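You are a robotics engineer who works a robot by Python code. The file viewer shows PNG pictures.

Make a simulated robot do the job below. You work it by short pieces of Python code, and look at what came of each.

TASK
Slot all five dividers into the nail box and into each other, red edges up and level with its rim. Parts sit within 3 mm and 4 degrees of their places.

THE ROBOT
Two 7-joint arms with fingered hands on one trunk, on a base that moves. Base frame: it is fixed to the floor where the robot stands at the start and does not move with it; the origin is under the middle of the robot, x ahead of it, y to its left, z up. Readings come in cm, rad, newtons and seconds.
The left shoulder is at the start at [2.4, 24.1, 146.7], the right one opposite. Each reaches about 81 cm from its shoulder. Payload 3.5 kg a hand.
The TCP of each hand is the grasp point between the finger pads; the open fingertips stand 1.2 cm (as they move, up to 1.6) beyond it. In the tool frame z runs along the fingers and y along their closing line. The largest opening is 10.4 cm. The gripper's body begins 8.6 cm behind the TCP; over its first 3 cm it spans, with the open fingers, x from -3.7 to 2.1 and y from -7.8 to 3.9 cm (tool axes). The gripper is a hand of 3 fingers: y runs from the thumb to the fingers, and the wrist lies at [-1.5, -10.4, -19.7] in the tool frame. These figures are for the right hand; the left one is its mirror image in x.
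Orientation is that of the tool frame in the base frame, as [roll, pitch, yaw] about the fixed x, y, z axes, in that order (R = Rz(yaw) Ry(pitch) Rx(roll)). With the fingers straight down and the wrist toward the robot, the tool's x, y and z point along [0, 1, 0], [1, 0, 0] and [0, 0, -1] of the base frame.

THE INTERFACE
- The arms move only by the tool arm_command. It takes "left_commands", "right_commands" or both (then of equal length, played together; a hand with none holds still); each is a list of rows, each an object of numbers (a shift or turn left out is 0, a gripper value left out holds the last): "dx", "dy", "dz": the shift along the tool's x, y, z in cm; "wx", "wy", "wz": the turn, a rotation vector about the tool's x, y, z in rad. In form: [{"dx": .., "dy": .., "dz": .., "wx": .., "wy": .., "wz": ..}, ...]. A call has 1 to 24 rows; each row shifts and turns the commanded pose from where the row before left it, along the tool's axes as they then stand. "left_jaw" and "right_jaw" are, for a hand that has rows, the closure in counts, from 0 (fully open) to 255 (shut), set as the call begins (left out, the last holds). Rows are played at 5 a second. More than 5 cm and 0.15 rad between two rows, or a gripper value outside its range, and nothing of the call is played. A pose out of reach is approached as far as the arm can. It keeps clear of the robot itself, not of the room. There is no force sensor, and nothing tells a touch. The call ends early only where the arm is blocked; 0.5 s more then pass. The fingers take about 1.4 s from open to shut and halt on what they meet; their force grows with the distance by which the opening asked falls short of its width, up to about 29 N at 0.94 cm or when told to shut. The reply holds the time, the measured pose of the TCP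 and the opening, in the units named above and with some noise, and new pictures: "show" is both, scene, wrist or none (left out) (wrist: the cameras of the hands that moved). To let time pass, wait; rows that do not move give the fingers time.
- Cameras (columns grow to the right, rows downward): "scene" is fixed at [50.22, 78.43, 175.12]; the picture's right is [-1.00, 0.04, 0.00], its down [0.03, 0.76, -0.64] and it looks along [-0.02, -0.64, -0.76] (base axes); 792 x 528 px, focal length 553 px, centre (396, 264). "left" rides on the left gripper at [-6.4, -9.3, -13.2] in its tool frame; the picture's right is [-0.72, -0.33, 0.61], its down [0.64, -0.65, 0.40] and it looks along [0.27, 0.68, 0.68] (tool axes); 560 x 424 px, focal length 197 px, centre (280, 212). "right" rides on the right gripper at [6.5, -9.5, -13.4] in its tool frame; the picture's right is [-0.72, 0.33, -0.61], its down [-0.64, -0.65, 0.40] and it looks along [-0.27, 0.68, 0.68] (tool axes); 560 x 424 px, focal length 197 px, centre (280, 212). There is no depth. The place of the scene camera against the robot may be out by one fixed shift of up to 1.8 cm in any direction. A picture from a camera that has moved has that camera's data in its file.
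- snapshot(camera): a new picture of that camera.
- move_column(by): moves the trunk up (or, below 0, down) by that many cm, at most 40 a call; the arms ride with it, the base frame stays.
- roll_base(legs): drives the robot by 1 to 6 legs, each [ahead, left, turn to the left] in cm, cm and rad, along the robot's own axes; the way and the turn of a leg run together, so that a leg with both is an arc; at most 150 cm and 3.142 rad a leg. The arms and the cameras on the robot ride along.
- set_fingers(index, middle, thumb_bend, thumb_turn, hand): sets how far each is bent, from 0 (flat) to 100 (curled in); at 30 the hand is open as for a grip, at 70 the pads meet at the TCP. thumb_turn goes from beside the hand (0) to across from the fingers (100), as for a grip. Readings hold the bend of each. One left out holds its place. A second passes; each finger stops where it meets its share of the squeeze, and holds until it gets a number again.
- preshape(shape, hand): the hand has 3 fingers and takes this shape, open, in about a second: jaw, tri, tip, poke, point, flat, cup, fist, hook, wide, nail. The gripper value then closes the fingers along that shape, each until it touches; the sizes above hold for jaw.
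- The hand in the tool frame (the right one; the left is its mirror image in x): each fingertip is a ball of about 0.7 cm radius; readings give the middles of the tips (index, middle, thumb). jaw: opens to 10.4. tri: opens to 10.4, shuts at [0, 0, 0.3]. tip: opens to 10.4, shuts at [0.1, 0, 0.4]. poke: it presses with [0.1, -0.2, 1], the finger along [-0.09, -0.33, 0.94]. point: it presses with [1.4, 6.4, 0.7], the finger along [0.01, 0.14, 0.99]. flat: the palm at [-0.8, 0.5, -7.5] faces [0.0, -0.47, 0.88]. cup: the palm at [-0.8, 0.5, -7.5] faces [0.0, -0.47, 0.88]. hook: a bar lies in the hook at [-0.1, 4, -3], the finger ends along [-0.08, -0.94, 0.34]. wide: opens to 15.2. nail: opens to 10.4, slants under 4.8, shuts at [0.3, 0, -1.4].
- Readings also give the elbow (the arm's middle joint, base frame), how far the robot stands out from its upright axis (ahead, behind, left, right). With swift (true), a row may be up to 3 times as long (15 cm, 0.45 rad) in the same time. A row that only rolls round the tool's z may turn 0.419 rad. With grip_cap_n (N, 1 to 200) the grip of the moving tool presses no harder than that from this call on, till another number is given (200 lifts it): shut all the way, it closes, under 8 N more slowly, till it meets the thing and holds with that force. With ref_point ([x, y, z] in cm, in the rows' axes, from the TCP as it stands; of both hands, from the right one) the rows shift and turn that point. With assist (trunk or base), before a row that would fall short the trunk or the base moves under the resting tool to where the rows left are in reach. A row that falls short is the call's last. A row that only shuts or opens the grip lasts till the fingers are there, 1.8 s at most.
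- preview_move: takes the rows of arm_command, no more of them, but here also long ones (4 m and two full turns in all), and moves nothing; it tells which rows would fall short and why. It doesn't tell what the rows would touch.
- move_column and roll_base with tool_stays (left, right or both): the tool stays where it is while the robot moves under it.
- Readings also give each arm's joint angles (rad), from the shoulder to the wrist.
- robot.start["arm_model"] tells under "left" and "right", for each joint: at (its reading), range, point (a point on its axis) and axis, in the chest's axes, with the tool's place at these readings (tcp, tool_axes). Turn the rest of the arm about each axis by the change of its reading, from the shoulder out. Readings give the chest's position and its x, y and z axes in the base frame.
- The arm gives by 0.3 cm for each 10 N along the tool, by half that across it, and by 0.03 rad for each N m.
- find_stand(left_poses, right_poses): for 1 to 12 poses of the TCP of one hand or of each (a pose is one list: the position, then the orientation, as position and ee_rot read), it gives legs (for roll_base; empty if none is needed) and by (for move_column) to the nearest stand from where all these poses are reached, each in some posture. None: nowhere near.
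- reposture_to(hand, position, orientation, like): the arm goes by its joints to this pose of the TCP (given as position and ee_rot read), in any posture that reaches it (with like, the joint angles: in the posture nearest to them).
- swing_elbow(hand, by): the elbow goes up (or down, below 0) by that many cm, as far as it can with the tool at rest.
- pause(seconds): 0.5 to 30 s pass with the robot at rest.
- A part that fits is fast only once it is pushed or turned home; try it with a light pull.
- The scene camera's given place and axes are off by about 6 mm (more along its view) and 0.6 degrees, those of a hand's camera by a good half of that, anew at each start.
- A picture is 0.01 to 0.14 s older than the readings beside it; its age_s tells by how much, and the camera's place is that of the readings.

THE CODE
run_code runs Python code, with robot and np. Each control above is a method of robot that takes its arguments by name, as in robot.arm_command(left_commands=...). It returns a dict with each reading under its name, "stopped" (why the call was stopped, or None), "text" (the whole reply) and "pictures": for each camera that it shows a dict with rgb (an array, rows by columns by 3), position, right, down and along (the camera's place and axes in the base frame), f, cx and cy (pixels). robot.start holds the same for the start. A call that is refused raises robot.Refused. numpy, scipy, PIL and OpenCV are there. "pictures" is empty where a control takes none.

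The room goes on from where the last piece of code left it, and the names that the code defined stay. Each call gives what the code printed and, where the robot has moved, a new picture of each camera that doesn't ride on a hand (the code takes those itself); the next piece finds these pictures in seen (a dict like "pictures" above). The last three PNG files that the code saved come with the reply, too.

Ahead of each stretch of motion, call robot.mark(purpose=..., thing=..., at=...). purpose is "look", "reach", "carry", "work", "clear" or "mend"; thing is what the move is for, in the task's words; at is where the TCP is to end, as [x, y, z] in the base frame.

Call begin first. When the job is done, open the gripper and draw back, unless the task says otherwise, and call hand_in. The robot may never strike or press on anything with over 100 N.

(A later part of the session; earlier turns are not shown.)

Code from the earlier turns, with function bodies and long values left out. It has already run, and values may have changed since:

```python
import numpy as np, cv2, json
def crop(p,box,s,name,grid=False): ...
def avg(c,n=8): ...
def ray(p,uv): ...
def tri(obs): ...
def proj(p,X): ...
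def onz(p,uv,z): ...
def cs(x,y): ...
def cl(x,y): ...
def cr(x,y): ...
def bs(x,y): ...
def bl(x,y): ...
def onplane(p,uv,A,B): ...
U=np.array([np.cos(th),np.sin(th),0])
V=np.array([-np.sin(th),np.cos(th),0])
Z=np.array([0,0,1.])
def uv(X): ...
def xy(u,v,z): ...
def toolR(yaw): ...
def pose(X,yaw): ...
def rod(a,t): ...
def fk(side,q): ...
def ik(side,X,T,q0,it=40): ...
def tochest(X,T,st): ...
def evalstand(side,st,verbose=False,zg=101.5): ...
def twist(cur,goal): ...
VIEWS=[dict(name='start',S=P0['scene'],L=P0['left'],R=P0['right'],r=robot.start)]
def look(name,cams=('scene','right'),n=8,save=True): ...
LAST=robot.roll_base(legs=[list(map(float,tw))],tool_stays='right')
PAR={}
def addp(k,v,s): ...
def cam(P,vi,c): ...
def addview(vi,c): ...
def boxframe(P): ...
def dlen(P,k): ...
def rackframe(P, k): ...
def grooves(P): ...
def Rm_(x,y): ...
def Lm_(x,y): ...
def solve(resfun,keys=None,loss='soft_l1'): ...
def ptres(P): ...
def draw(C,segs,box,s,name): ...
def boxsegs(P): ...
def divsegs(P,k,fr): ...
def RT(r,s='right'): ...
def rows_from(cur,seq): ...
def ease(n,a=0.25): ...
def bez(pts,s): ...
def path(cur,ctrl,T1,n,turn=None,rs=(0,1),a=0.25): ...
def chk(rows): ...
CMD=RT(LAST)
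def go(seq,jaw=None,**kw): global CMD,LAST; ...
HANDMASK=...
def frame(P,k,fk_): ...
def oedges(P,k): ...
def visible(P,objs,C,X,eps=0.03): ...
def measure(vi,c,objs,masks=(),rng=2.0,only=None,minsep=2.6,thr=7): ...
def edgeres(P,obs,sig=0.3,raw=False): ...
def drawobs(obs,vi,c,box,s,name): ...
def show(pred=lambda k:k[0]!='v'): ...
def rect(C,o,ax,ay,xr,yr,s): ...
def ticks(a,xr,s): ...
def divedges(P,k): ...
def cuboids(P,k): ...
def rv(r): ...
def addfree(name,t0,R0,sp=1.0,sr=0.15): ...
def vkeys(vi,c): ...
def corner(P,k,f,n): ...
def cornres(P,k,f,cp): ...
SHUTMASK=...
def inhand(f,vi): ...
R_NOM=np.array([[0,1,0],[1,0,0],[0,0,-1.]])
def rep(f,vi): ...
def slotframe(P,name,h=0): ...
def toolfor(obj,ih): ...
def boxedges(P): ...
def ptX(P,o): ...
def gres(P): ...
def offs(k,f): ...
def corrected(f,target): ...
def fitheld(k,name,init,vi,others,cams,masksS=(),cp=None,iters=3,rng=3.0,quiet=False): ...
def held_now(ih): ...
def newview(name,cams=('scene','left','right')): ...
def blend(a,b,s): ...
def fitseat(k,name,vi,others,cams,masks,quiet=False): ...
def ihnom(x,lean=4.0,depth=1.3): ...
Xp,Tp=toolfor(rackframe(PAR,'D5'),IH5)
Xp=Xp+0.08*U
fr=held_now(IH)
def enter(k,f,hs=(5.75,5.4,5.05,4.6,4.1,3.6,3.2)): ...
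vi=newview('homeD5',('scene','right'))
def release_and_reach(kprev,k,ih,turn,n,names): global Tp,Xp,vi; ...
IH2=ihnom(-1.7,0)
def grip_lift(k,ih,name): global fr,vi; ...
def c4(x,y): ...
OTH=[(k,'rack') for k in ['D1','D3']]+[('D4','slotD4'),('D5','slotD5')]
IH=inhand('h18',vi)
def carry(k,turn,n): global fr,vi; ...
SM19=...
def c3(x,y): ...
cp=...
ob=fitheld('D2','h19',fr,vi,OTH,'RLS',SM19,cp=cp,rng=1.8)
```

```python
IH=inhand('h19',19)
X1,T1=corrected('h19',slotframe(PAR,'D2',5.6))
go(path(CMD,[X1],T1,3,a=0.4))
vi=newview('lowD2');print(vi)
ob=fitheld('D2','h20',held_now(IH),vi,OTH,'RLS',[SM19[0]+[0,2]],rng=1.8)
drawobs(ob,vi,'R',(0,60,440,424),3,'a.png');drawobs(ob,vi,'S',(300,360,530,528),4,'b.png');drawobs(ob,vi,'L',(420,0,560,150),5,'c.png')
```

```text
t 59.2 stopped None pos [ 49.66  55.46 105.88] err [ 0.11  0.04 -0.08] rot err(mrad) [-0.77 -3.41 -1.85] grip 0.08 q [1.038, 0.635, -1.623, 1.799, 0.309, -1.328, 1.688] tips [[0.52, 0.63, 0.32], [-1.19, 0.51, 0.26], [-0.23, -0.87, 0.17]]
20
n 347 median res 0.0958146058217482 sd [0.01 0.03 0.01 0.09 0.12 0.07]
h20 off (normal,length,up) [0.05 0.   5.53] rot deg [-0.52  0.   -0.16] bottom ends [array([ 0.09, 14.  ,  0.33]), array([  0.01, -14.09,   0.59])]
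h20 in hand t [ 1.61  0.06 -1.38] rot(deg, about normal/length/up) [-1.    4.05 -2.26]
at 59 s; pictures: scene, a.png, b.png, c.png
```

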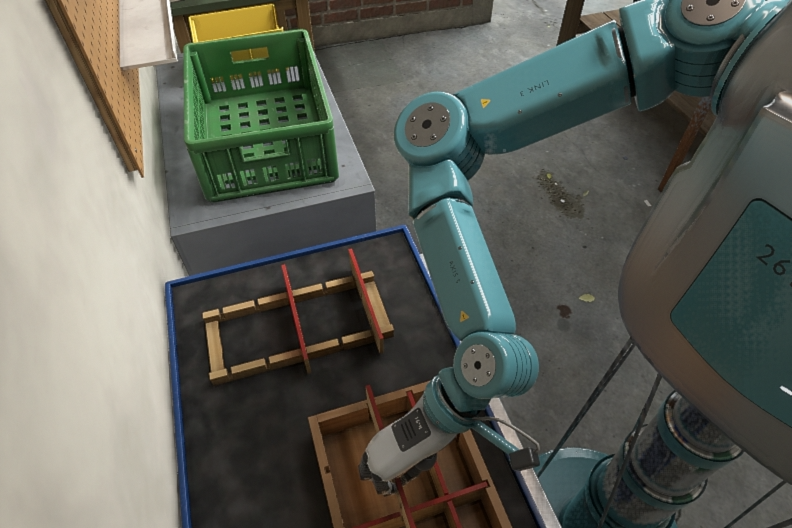

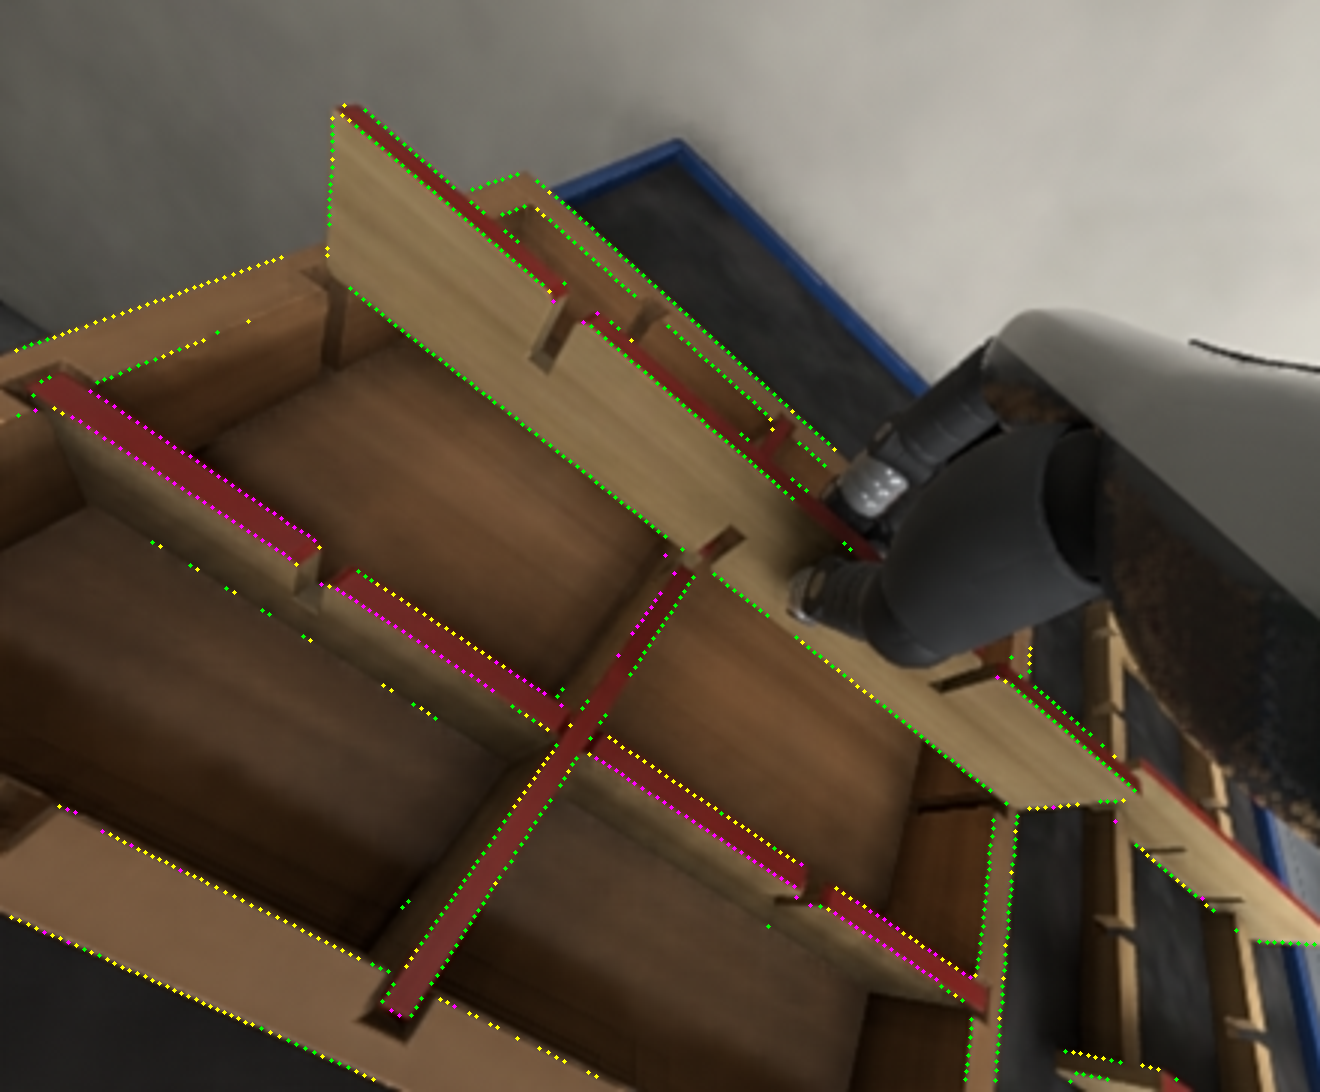

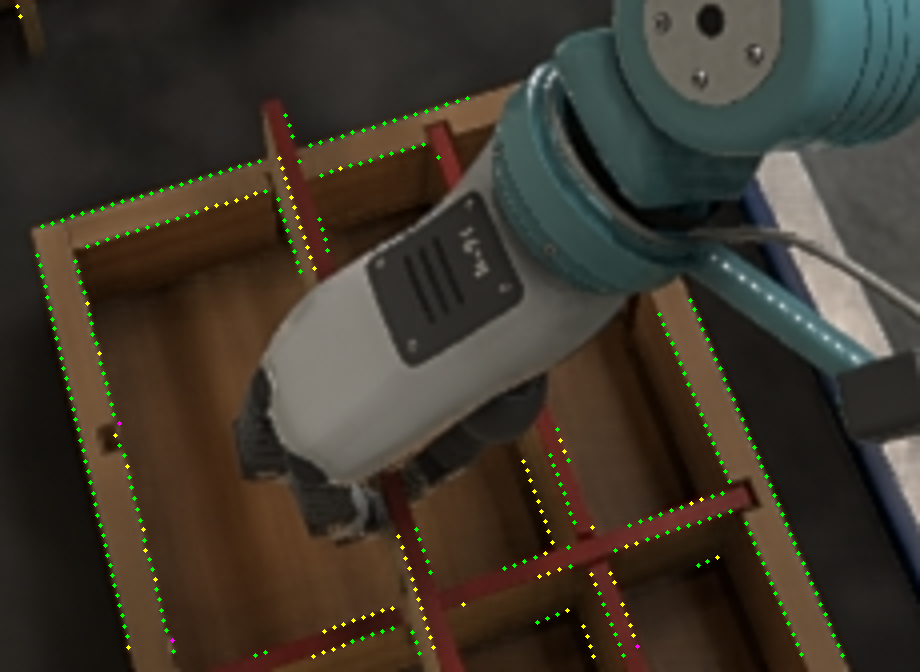

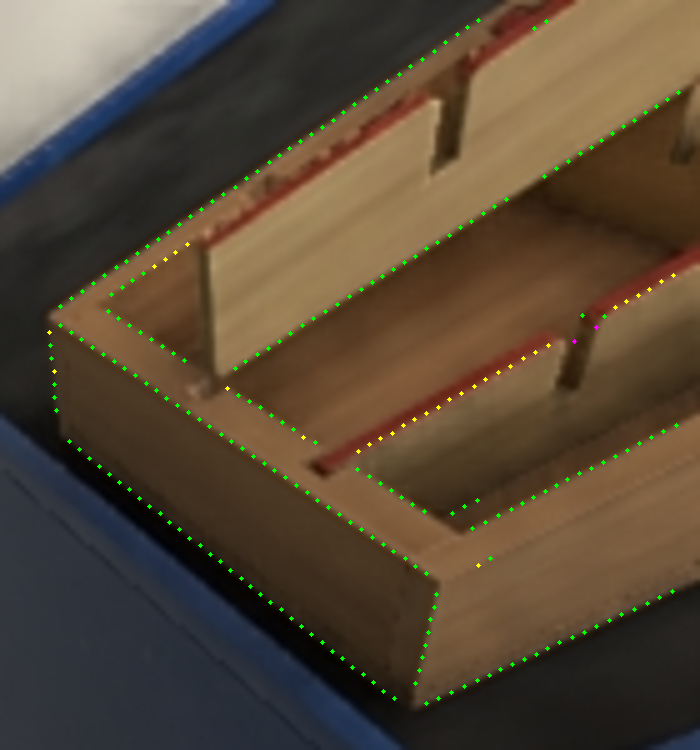

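```python
IH=inhand('h20',20)
B=blend(CMD,corrected('h20',slotframe(PAR,'D2',5.53)),0.6)
go([(B[0]-z*Z,B[1]) for z in (0.25,0.6,1.0,1.5,2.0,2.35)])
vi=newview('inD2');print(vi)
ob=fitheld('D2','h21',held_now(IH),vi,OTH,'RLS',[SM19[0]+[1,8]],rng=1.8)
drawobs(ob,vi,'R',(0,60,440,424),3,'a.png');drawobs(ob,vi,'L',(420,0,560,150),5,'c.png')
```

```text
t 60.7 stopped None pos [ 49.54  55.45 103.7 ] err [0.02 0.03 0.1 ] rot err(mrad) [ 5.35 -1.1  -1.52] grip 0.08 q [0.993, 0.618, -1.63, 1.742, 0.26, -1.279, 1.709] tips [[0.52, 0.63, 0.32], [-1.19, 0.51, 0.26], [-0.23, -0.87, 0.17]]
21
n 333 median res 0.1184325707453447 sd [0.01 0.03 0.02 0.1  0.13 0.08]
h21 off (normal,length,up) [ 0.   -0.    3.25] rot deg [-0.07 -0.31 -0.02] bottom ends [array([ 0.04, 14.04, -1.83]), array([  0.02, -14.05,  -1.8 ])]
h21 in hand t [ 1.59  0.13 -1.26] rot(deg, about normal/length/up) [-1.25  3.71 -2.23]
at 61 s; pictures: scene, a.png, c.png
```

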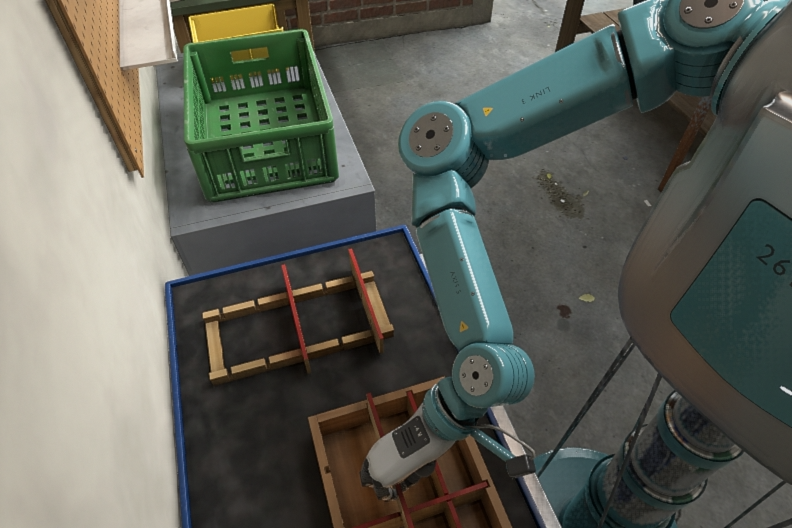

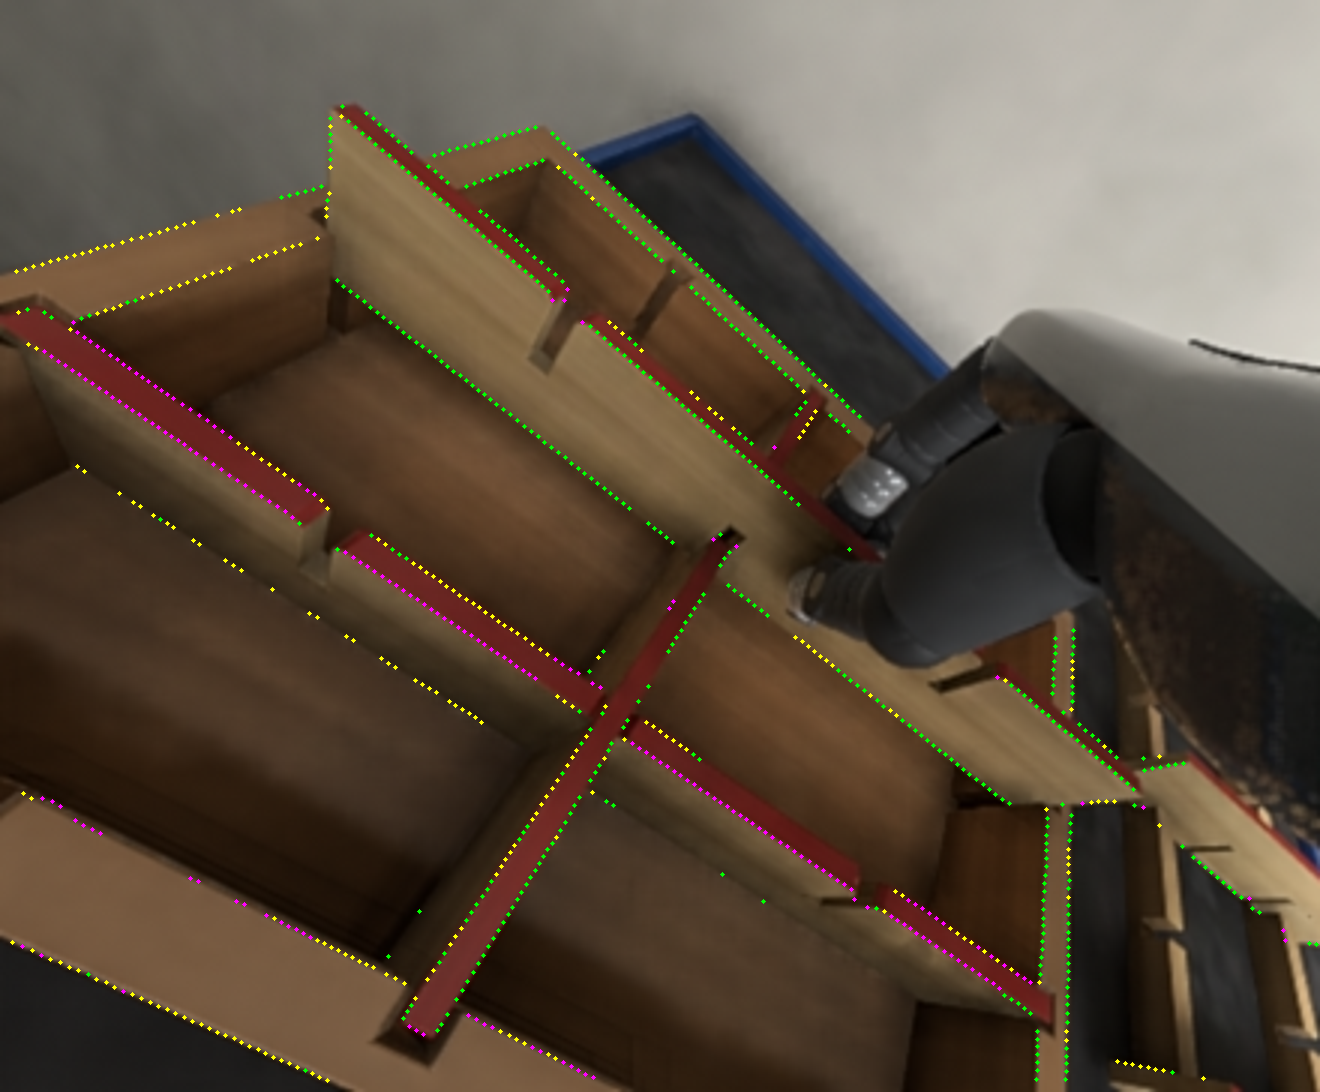

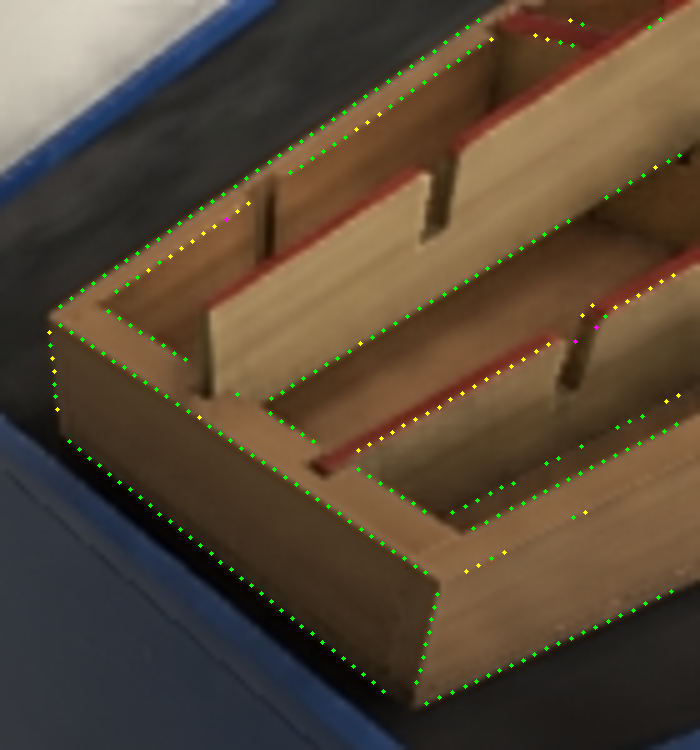

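```python
seq=path(CMD,[CMD[0]-3.35*Z],CMD[1],6,a=0.35)
robot.mark(purpose='work',thing='second long divider',at=list(map(float,seq[-1][0])))
go(seq)
vi=newview('homeD2');print(vi)
ob=fitseat('D2','s22',vi,OTH,'RLS',{'R':SHUTMASK,'L':HANDMASK['L'],'S':[SM19[0]+[2,18]]})
crop(VIEWS[vi]['R'],(0,40,440,424),3,'a.png');crop(VIEWS[vi]['L'],(420,0,560,150),5,'c.png')
# preview of both remaining placements
IH3=ihnom(-1.05,0);IH1=ihnom(1.55,0)
def tilt(ih): return ih[0]+[0,0.1,0],ih[1]@rod(np.array([0,1.,0]),np.radians(4))
for k,ih,turn in [('D3',IH3,-np.pi/2),('D1',IH1,np.pi/2)]:
    A=toolfor(rackframe(PAR,k),ih);B=toolfor(slotframe(PAR,k),tilt(ih))
    s_=[(CMD[0]+8*Z,CMD[1]),(A[0]+7*Z,A[1]),A,(A[0]+7.5*Z,A[1])]+path((A[0]+7.5*Z,A[1]),[B[0]+6.4*Z],B[1],10,turn=turn)+[B]
    print(k,robot.preview_move(right_commands=rows_from(CMD,s_))['text'])
```

```text
t 62.3 stopped None pos [ 49.55  55.49 100.37] err [0.03 0.07 0.12] rot err(mrad) [ 4.08 -3.64 -6.55] grip 0.07 q [0.951, 0.578, -1.66, 1.639, 0.209, -1.208, 1.745] tips [[0.44, 0.53, 0.27], [-1.19, 0.51, 0.26], [-0.09, -0.83, 0.17]]
22
D2 n 193 top ends vs slot [array([ 0.02, 14.23,  0.08]), array([  0.05, -14.23,  -0.01])]
D3 every row is in reach
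right fingertips at the last pose, as now bent (base frame): [[49.2, 49.2, 100.2], [47.5, 48.7, 100.2], [48.2, 50.4, 100.2]]
D1 every row is in reach
right fingertips at the last pose, as now bent (base frame): [[43.2, 64.3, 100.2], [44.8, 64.8, 100.2], [44.1, 63.2, 100.2]]
at 62 s; pictures: scene, a.png, c.png
```

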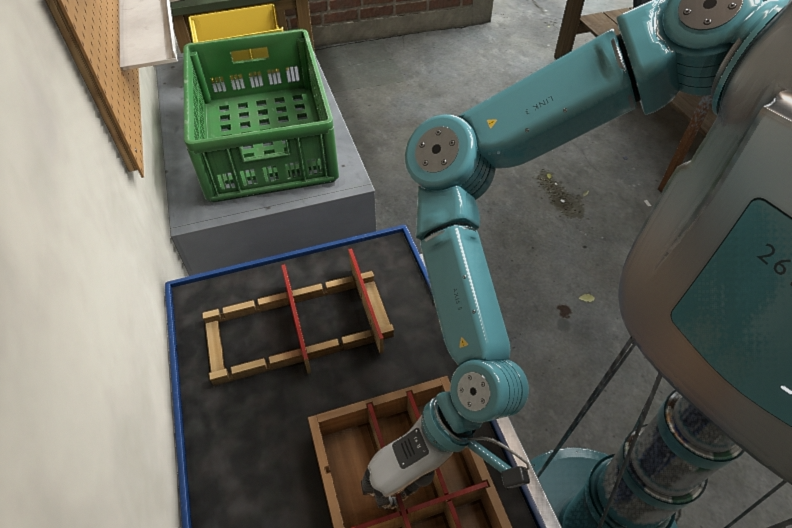

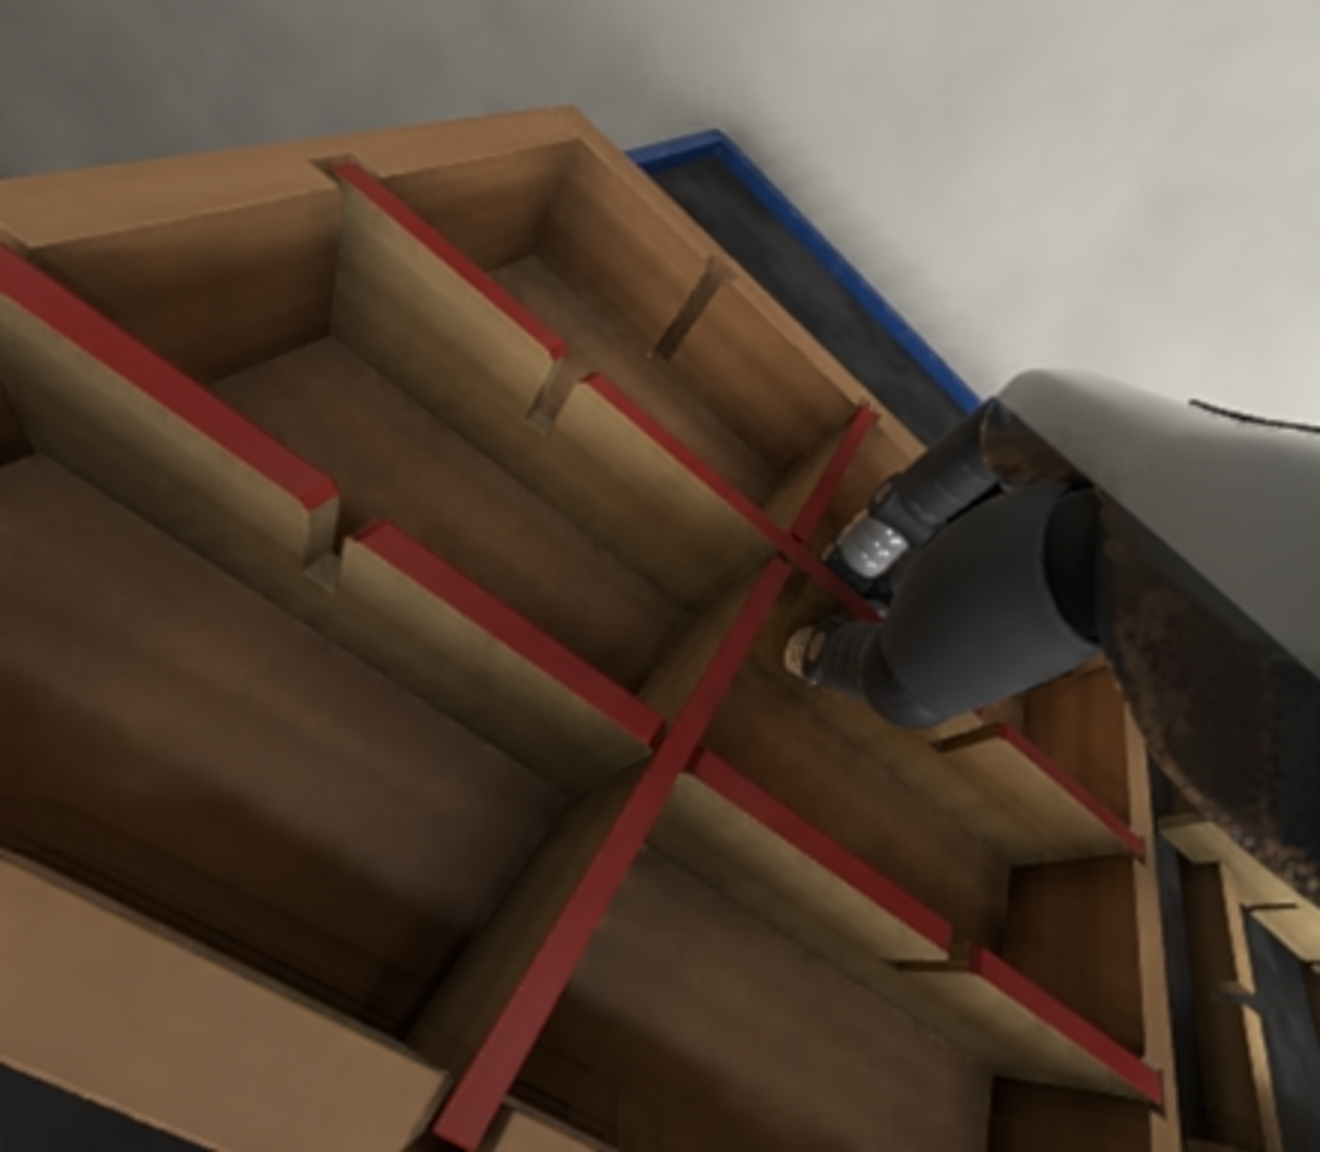

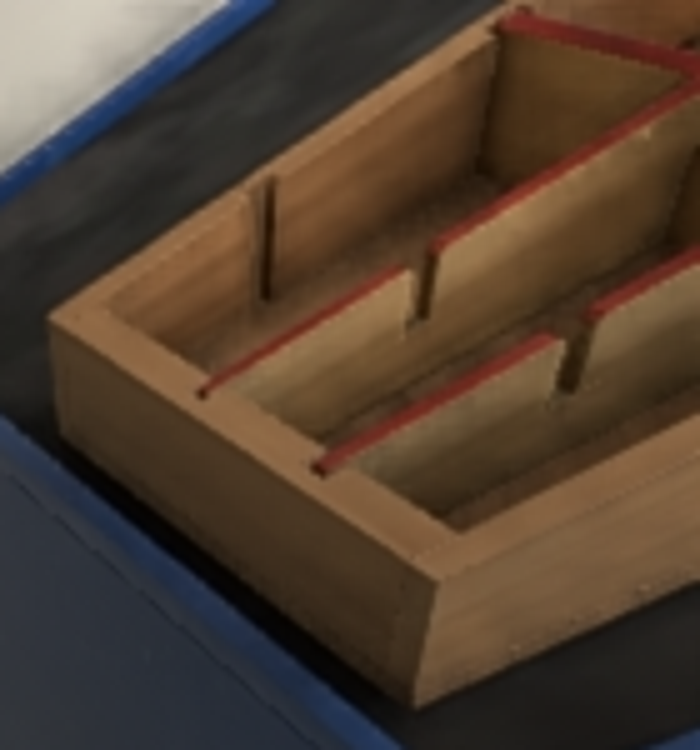

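```python
def chestpose(X,T):
    A=np.array(LAST['chest axes']).T;c=np.array(LAST['chest position']);return A.T@(X-c),A.T@T
def ihslant(x,sl,depth=1.3):
    Rm=R_NOM@rod(np.array([1.,0,0]),np.radians(sl))   # divider axes in the tool frame
    return -Rm@np.array([0,x,-depth]),Rm
for sl in [-20,-12,0,12]:
    ih=ihslant(-1.0,sl);A=toolfor(rackframe(PAR,'D3'),ih);B=toolfor(slotframe(PAR,'D3'),tilt(ih))
    q=np.array(LAST['right_joint angles']);q,e,m=ik('right',*chestpose(*A),q);qa=q
    for s_ in path((A[0]+7.5*Z,A[1]),[B[0]+6.4*Z],B[1],5,turn=-np.pi/2): q,e,m=ik('right',*chestpose(*s_),q,25)
    q2,e2,m2=ik('right',*chestpose(*B),q,25)
    print(sl,'tool z at place (u,v)',B[1][:,2]@U,B[1][:,2]@V,qa,q,round(e,3),q2,round(e2,3))
```

```text
-20 tool z at place (u,v) 0.34238485122252404 -0.06361719794035639 [ 1.06  1.19 -1.95  1.15  0.18  0.15  1.97] [ 0.25 -0.3  -0.23  1.53 -1.05 -1.85  1.97] 0.0 [ 0.25 -0.24 -0.25  1.33 -0.95 -1.74  2.17] 0.0
-12 tool z at place (u,v) 0.2082936851121504 -0.06705695440828209 [ 0.76  1.22 -1.44  1.26  1.24 -0.21  0.65] [ 0.33 -0.33 -0.15  1.46 -1.04 -1.91  1.87] 0.0 [ 0.33 -0.26 -0.18  1.25 -0.91 -1.81  2.07] 0.0
0 tool z at place (u,v) 0.0003939174125550541 -0.06975536150208762 [ 0.64  1.19 -1.24  1.38  0.67 -0.49  1.02] [ 1.26  0.3  -1.8   1.3   1.2  -1.89  2.94] 0.0 [ 1.02  0.23 -1.58  1.08  0.9  -1.88  2.8 ] 0.0
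12 tool z at place (u,v) -0.20752306636819443 -0.06940512457489047 [ 0.64  1.13 -1.21  1.44  0.44 -0.74  1.08] [ 1.34  0.22 -1.95  1.07  1.47 -1.82  2.71] 0.0 [ 1.12  0.13 -1.75  0.79  1.19 -1.8   2.58] 0.0
at 62 s; pictures: none, as the robot has not moved
```

```python
IH3=ihslant(-1.1,8,1.35)
A=toolfor(rackframe(PAR,'D3'),IH3);B=toolfor(slotframe(PAR,'D3'),tilt(IH3))
s_=[(CMD[0]+8*Z,CMD[1]),(A[0]+7*Z,A[1]),A,(A[0]+7.5*Z,A[1])]+path((A[0]+7.5*Z,A[1]),[B[0]+6.4*Z],B[1],10,turn=-np.pi/2)+[B]
pv=robot.preview_move(right_commands=rows_from(CMD,s_))['text'];print(pv)
assert 'every row is in reach' in pv
release_and_reach('D2','D3',IH3,0,14,['second long divider','short divider for the end grooves near the rack'])
sg=sum([divsegs(PAR,k,rackframe(PAR,k)) for k in ['D1','D3']],[])
draw(cam(PAR,vi,'R'),sg+boxsegs(PAR),(0,100,420,424),3,'a.png')
draw(cam(PAR,vi,'S'),boxsegs(PAR)+sum([divsegs(PAR,k,slotframe(PAR,k)) for k in ['D4','D5','D2']],[]),(295,365,525,528),5,'b.png')
```

```text
every row is in reach
right fingertips at the last pose, as now bent (base frame): [[49.1, 49.2, 100.1], [47.4, 48.7, 100.3], [48.1, 50.4, 100.2]]
(np.float64(3.0245831074597955), np.float64(0.015037884973566968))
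every row is in reach
right fingertips at the last pose, as now bent (base frame): [[66.1, 25.7, 99.8], [66.6, 24.1, 100.0], [64.9, 24.8, 100.0]]
t 64.8 stopped None pos [ 49.63  55.57 104.82] err [0.11 0.15 0.07] rot err(mrad) [ 4.08 -3.64 -5.55] grip 2.97 q [1.028, 0.632, -1.641, 1.778, 0.286, -1.3, 1.712] tips [[0.61, 2.2, 0.43], [-1.11, 2.16, 0.42], [0.06, -2.37, 0.28]]
t 68.1 stopped None pos [ 65.69  25.16 104.06] err [-0.05  0.14 -0.13] rot err(mrad) [ 2.88 -4.16  2.17] grip 2.97 q [1.018, 1.251, -1.641, 1.539, 0.56, -0.658, 1.194] tips [[0.61, 2.2, 0.43], [-1.11, 2.16, 0.42], [0.06, -2.37, 0.28]]
24
at 68 s; pictures: scene, a.png, b.png
```

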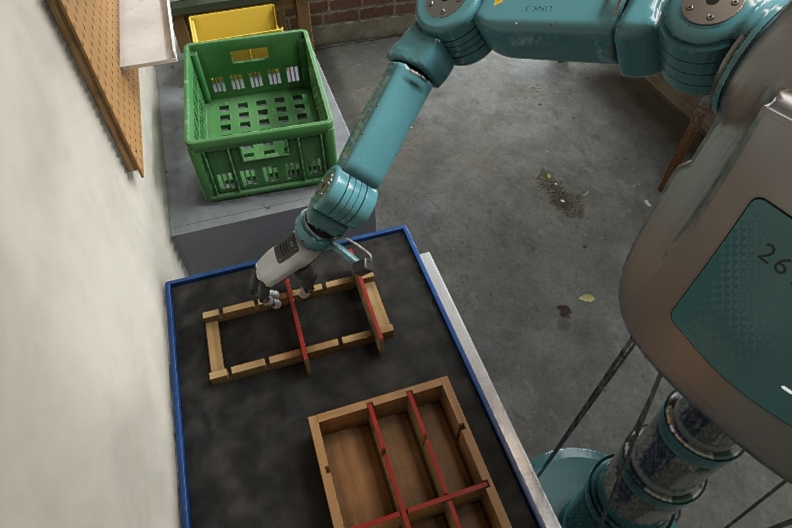

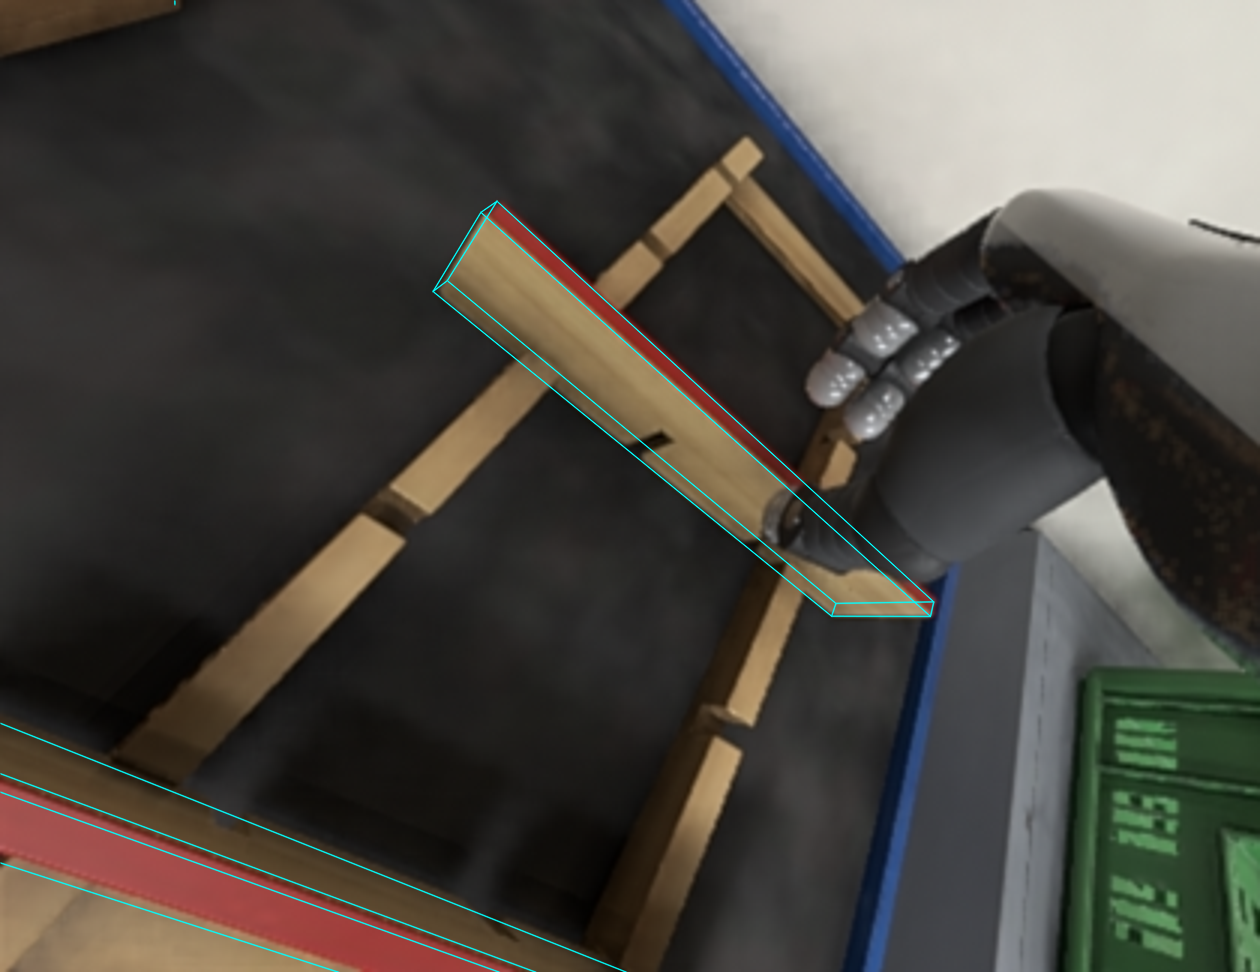

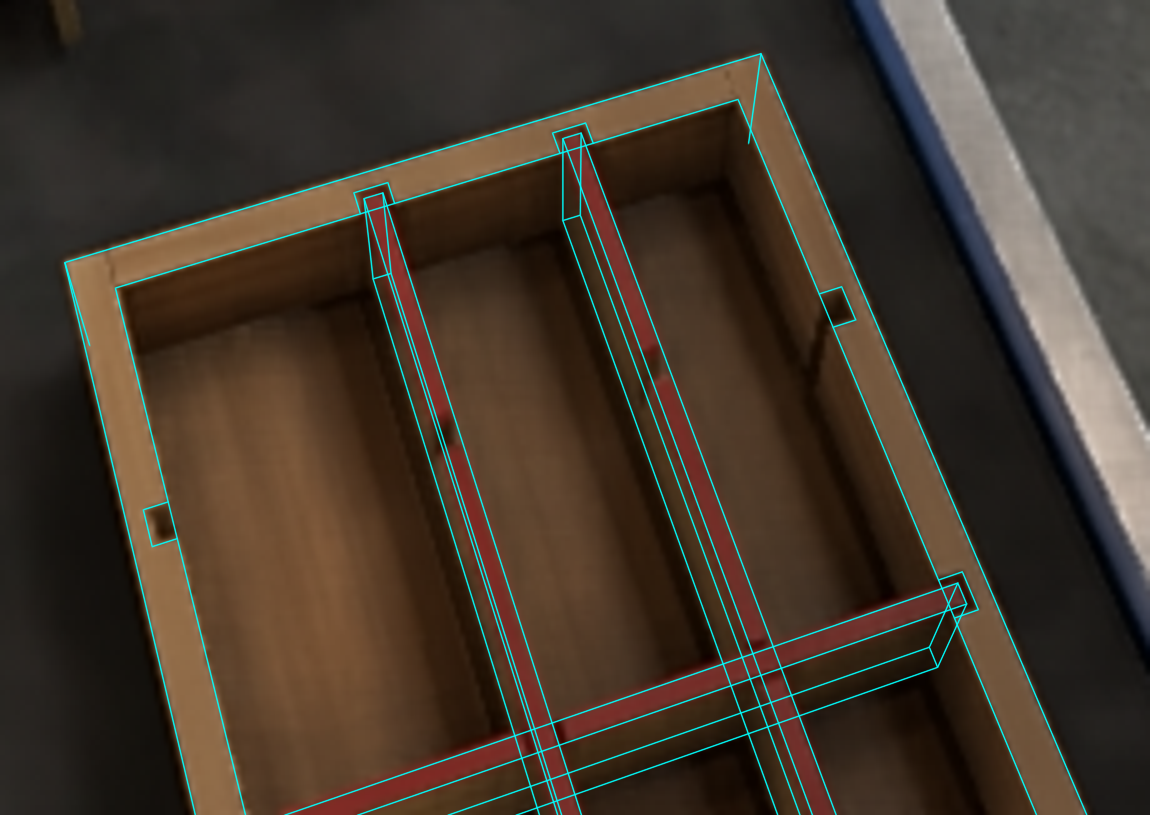

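```python
grip_lift('D3',IH3,'short divider for the end grooves near the rack')
```

```text
t 69.2 stopped None pos [ 65.74  25.15 100.2 ] err [0.   0.13 0.01] rot err(mrad) [-0.6  -2.91  3.87] grip 2.97 q [0.988, 1.173, -1.71, 1.426, 0.473, -0.581, 1.307] tips [[0.61, 2.2, 0.43], [-1.11, 2.16, 0.42], [0.06, -2.37, 0.28]]
t 71.0 stopped None pos [ 65.76  25.16 100.2 ] err [0.02 0.14 0.01] rot err(mrad) [-0.6  -2.91  3.87] grip 0.13 q [0.988, 1.173, -1.709, 1.426, 0.473, -0.581, 1.309] tips [[0.65, 0.57, 0.28], [-1.06, 0.7, 0.26], [0.02, -0.75, 0.26]]
t 72.7 stopped None pos [ 65.87  25.06 107.62] err [ 0.13  0.04 -0.07] rot err(mrad) [ 1.6  -3.31  3.01] grip 0.11 q [1.117, 1.319, -1.663, 1.637, 0.639, -0.724, 1.122] tips [[0.65, 0.58, 0.41], [-1.06, 0.7, 0.26], [0.12, -0.75, 0.13]]
25
at 73 s; pictures: scene, a.png
```

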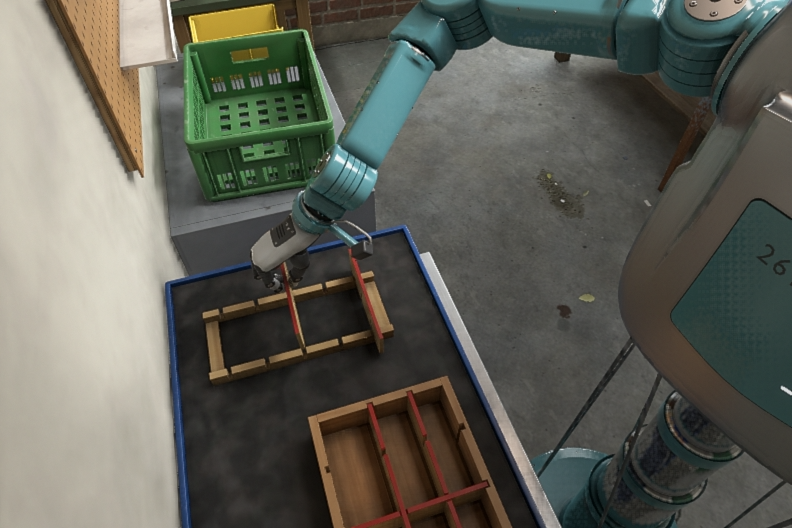

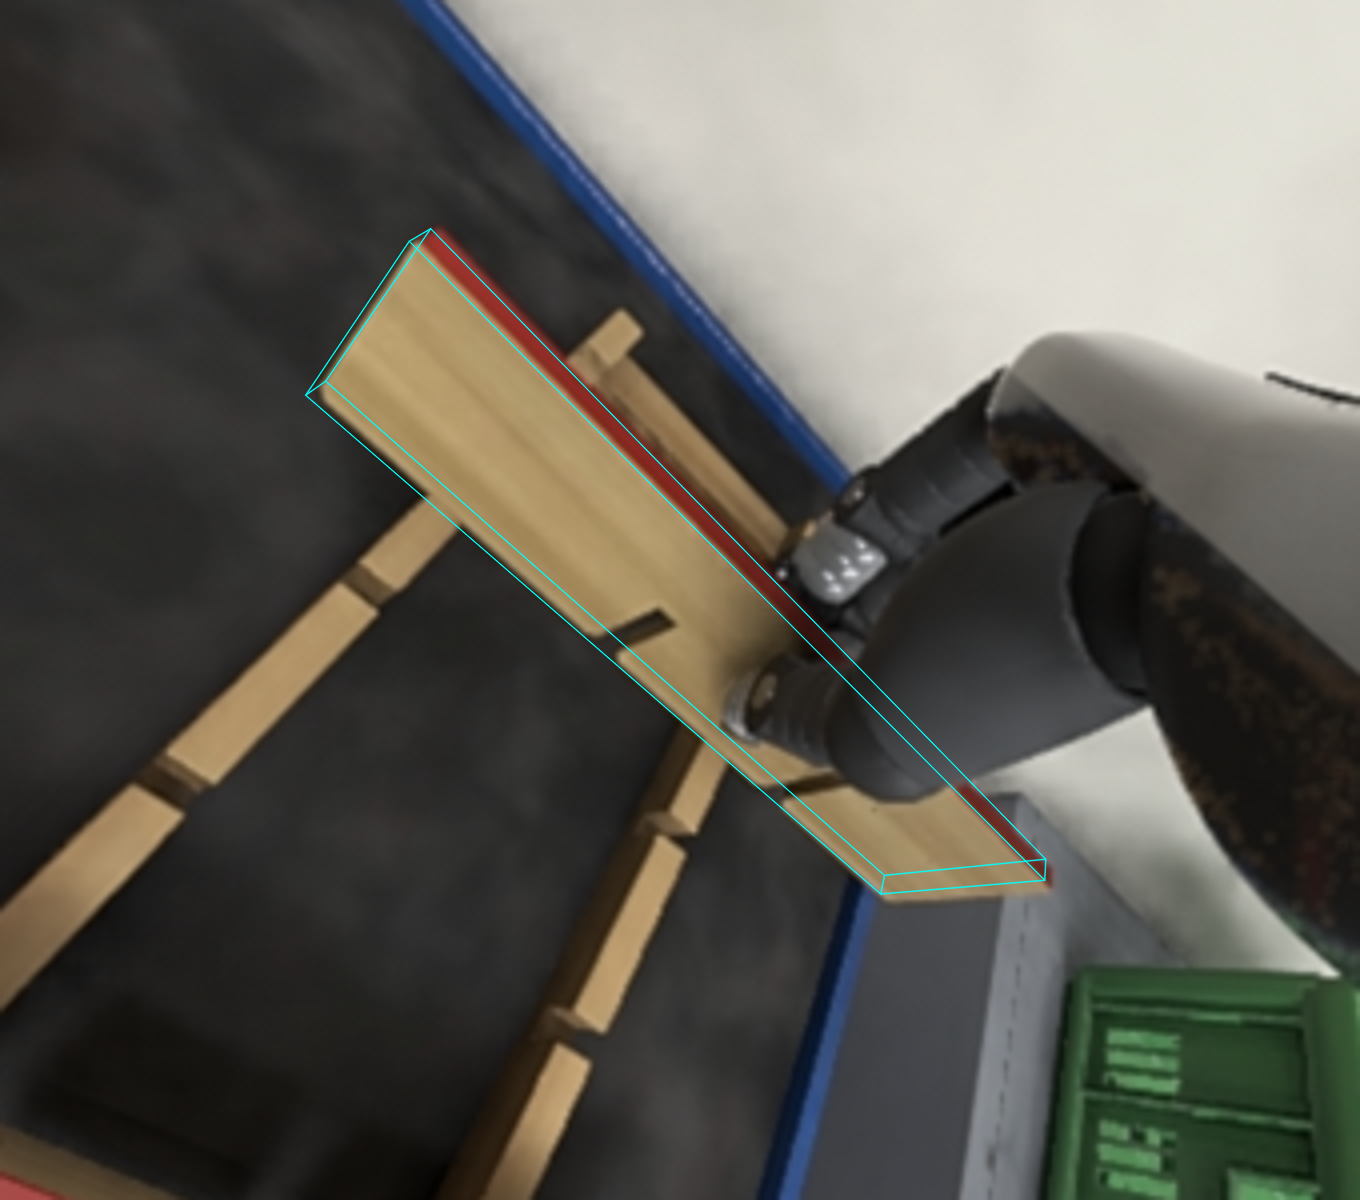

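```python
cp=[(vi,'R','+',c4(428,232)),(vi,'R','+bn',c4(319,394)),(vi,'R','-',c4(1052,878)),(vi,'R','-bn',c4(889,902))]
OTH=[('D1','rack'),('D4','slotD4'),('D5','slotD5'),('D2','slotD2')]
ob=fitheld('D3','h25',fr,vi,OTH,'R',cp=cp,rng=2)
IH=inhand('h25',vi)
carry('D3',-np.pi/2,18)
```

```text
n 193 median res 0.060712732279162296 sd [0.04 0.03 0.04 0.25 0.24 0.23]
h25 off (normal,length,up) [27.09  8.93  7.31] rot deg [-2.36  2.01 88.98] bottom ends [array([17.54,  8.84,  2.21]), array([36.67,  8.51,  2.29])]
h25 in hand t [ 0.99  0.09 -1.59] rot(deg, about normal/length/up) [ 7.74  2.8  -0.53]
(np.float64(2.063124114751114), np.float64(0.10513220115536542))
every row is in reach
right fingertips at the last pose, as now bent (base frame): [[49.1, 49.1, 99.8], [47.5, 48.5, 100.1], [48.2, 50.3, 100.0]]
t 76.7 stopped None pos [ 48.24  49.51 106.67] err [-0.06  0.11 -0.04] rot err(mrad) [0.95 0.08 3.  ] grip 0.1 q [1.206, 0.293, -1.681, 1.185, 1.189, -1.936, 2.758] tips [[0.67, 0.58, 0.4], [-0.96, 0.74, 0.35], [0.12, -0.75, 0.13]]
26
at 77 s; pictures: scene, a.png, b.png, c.png
```

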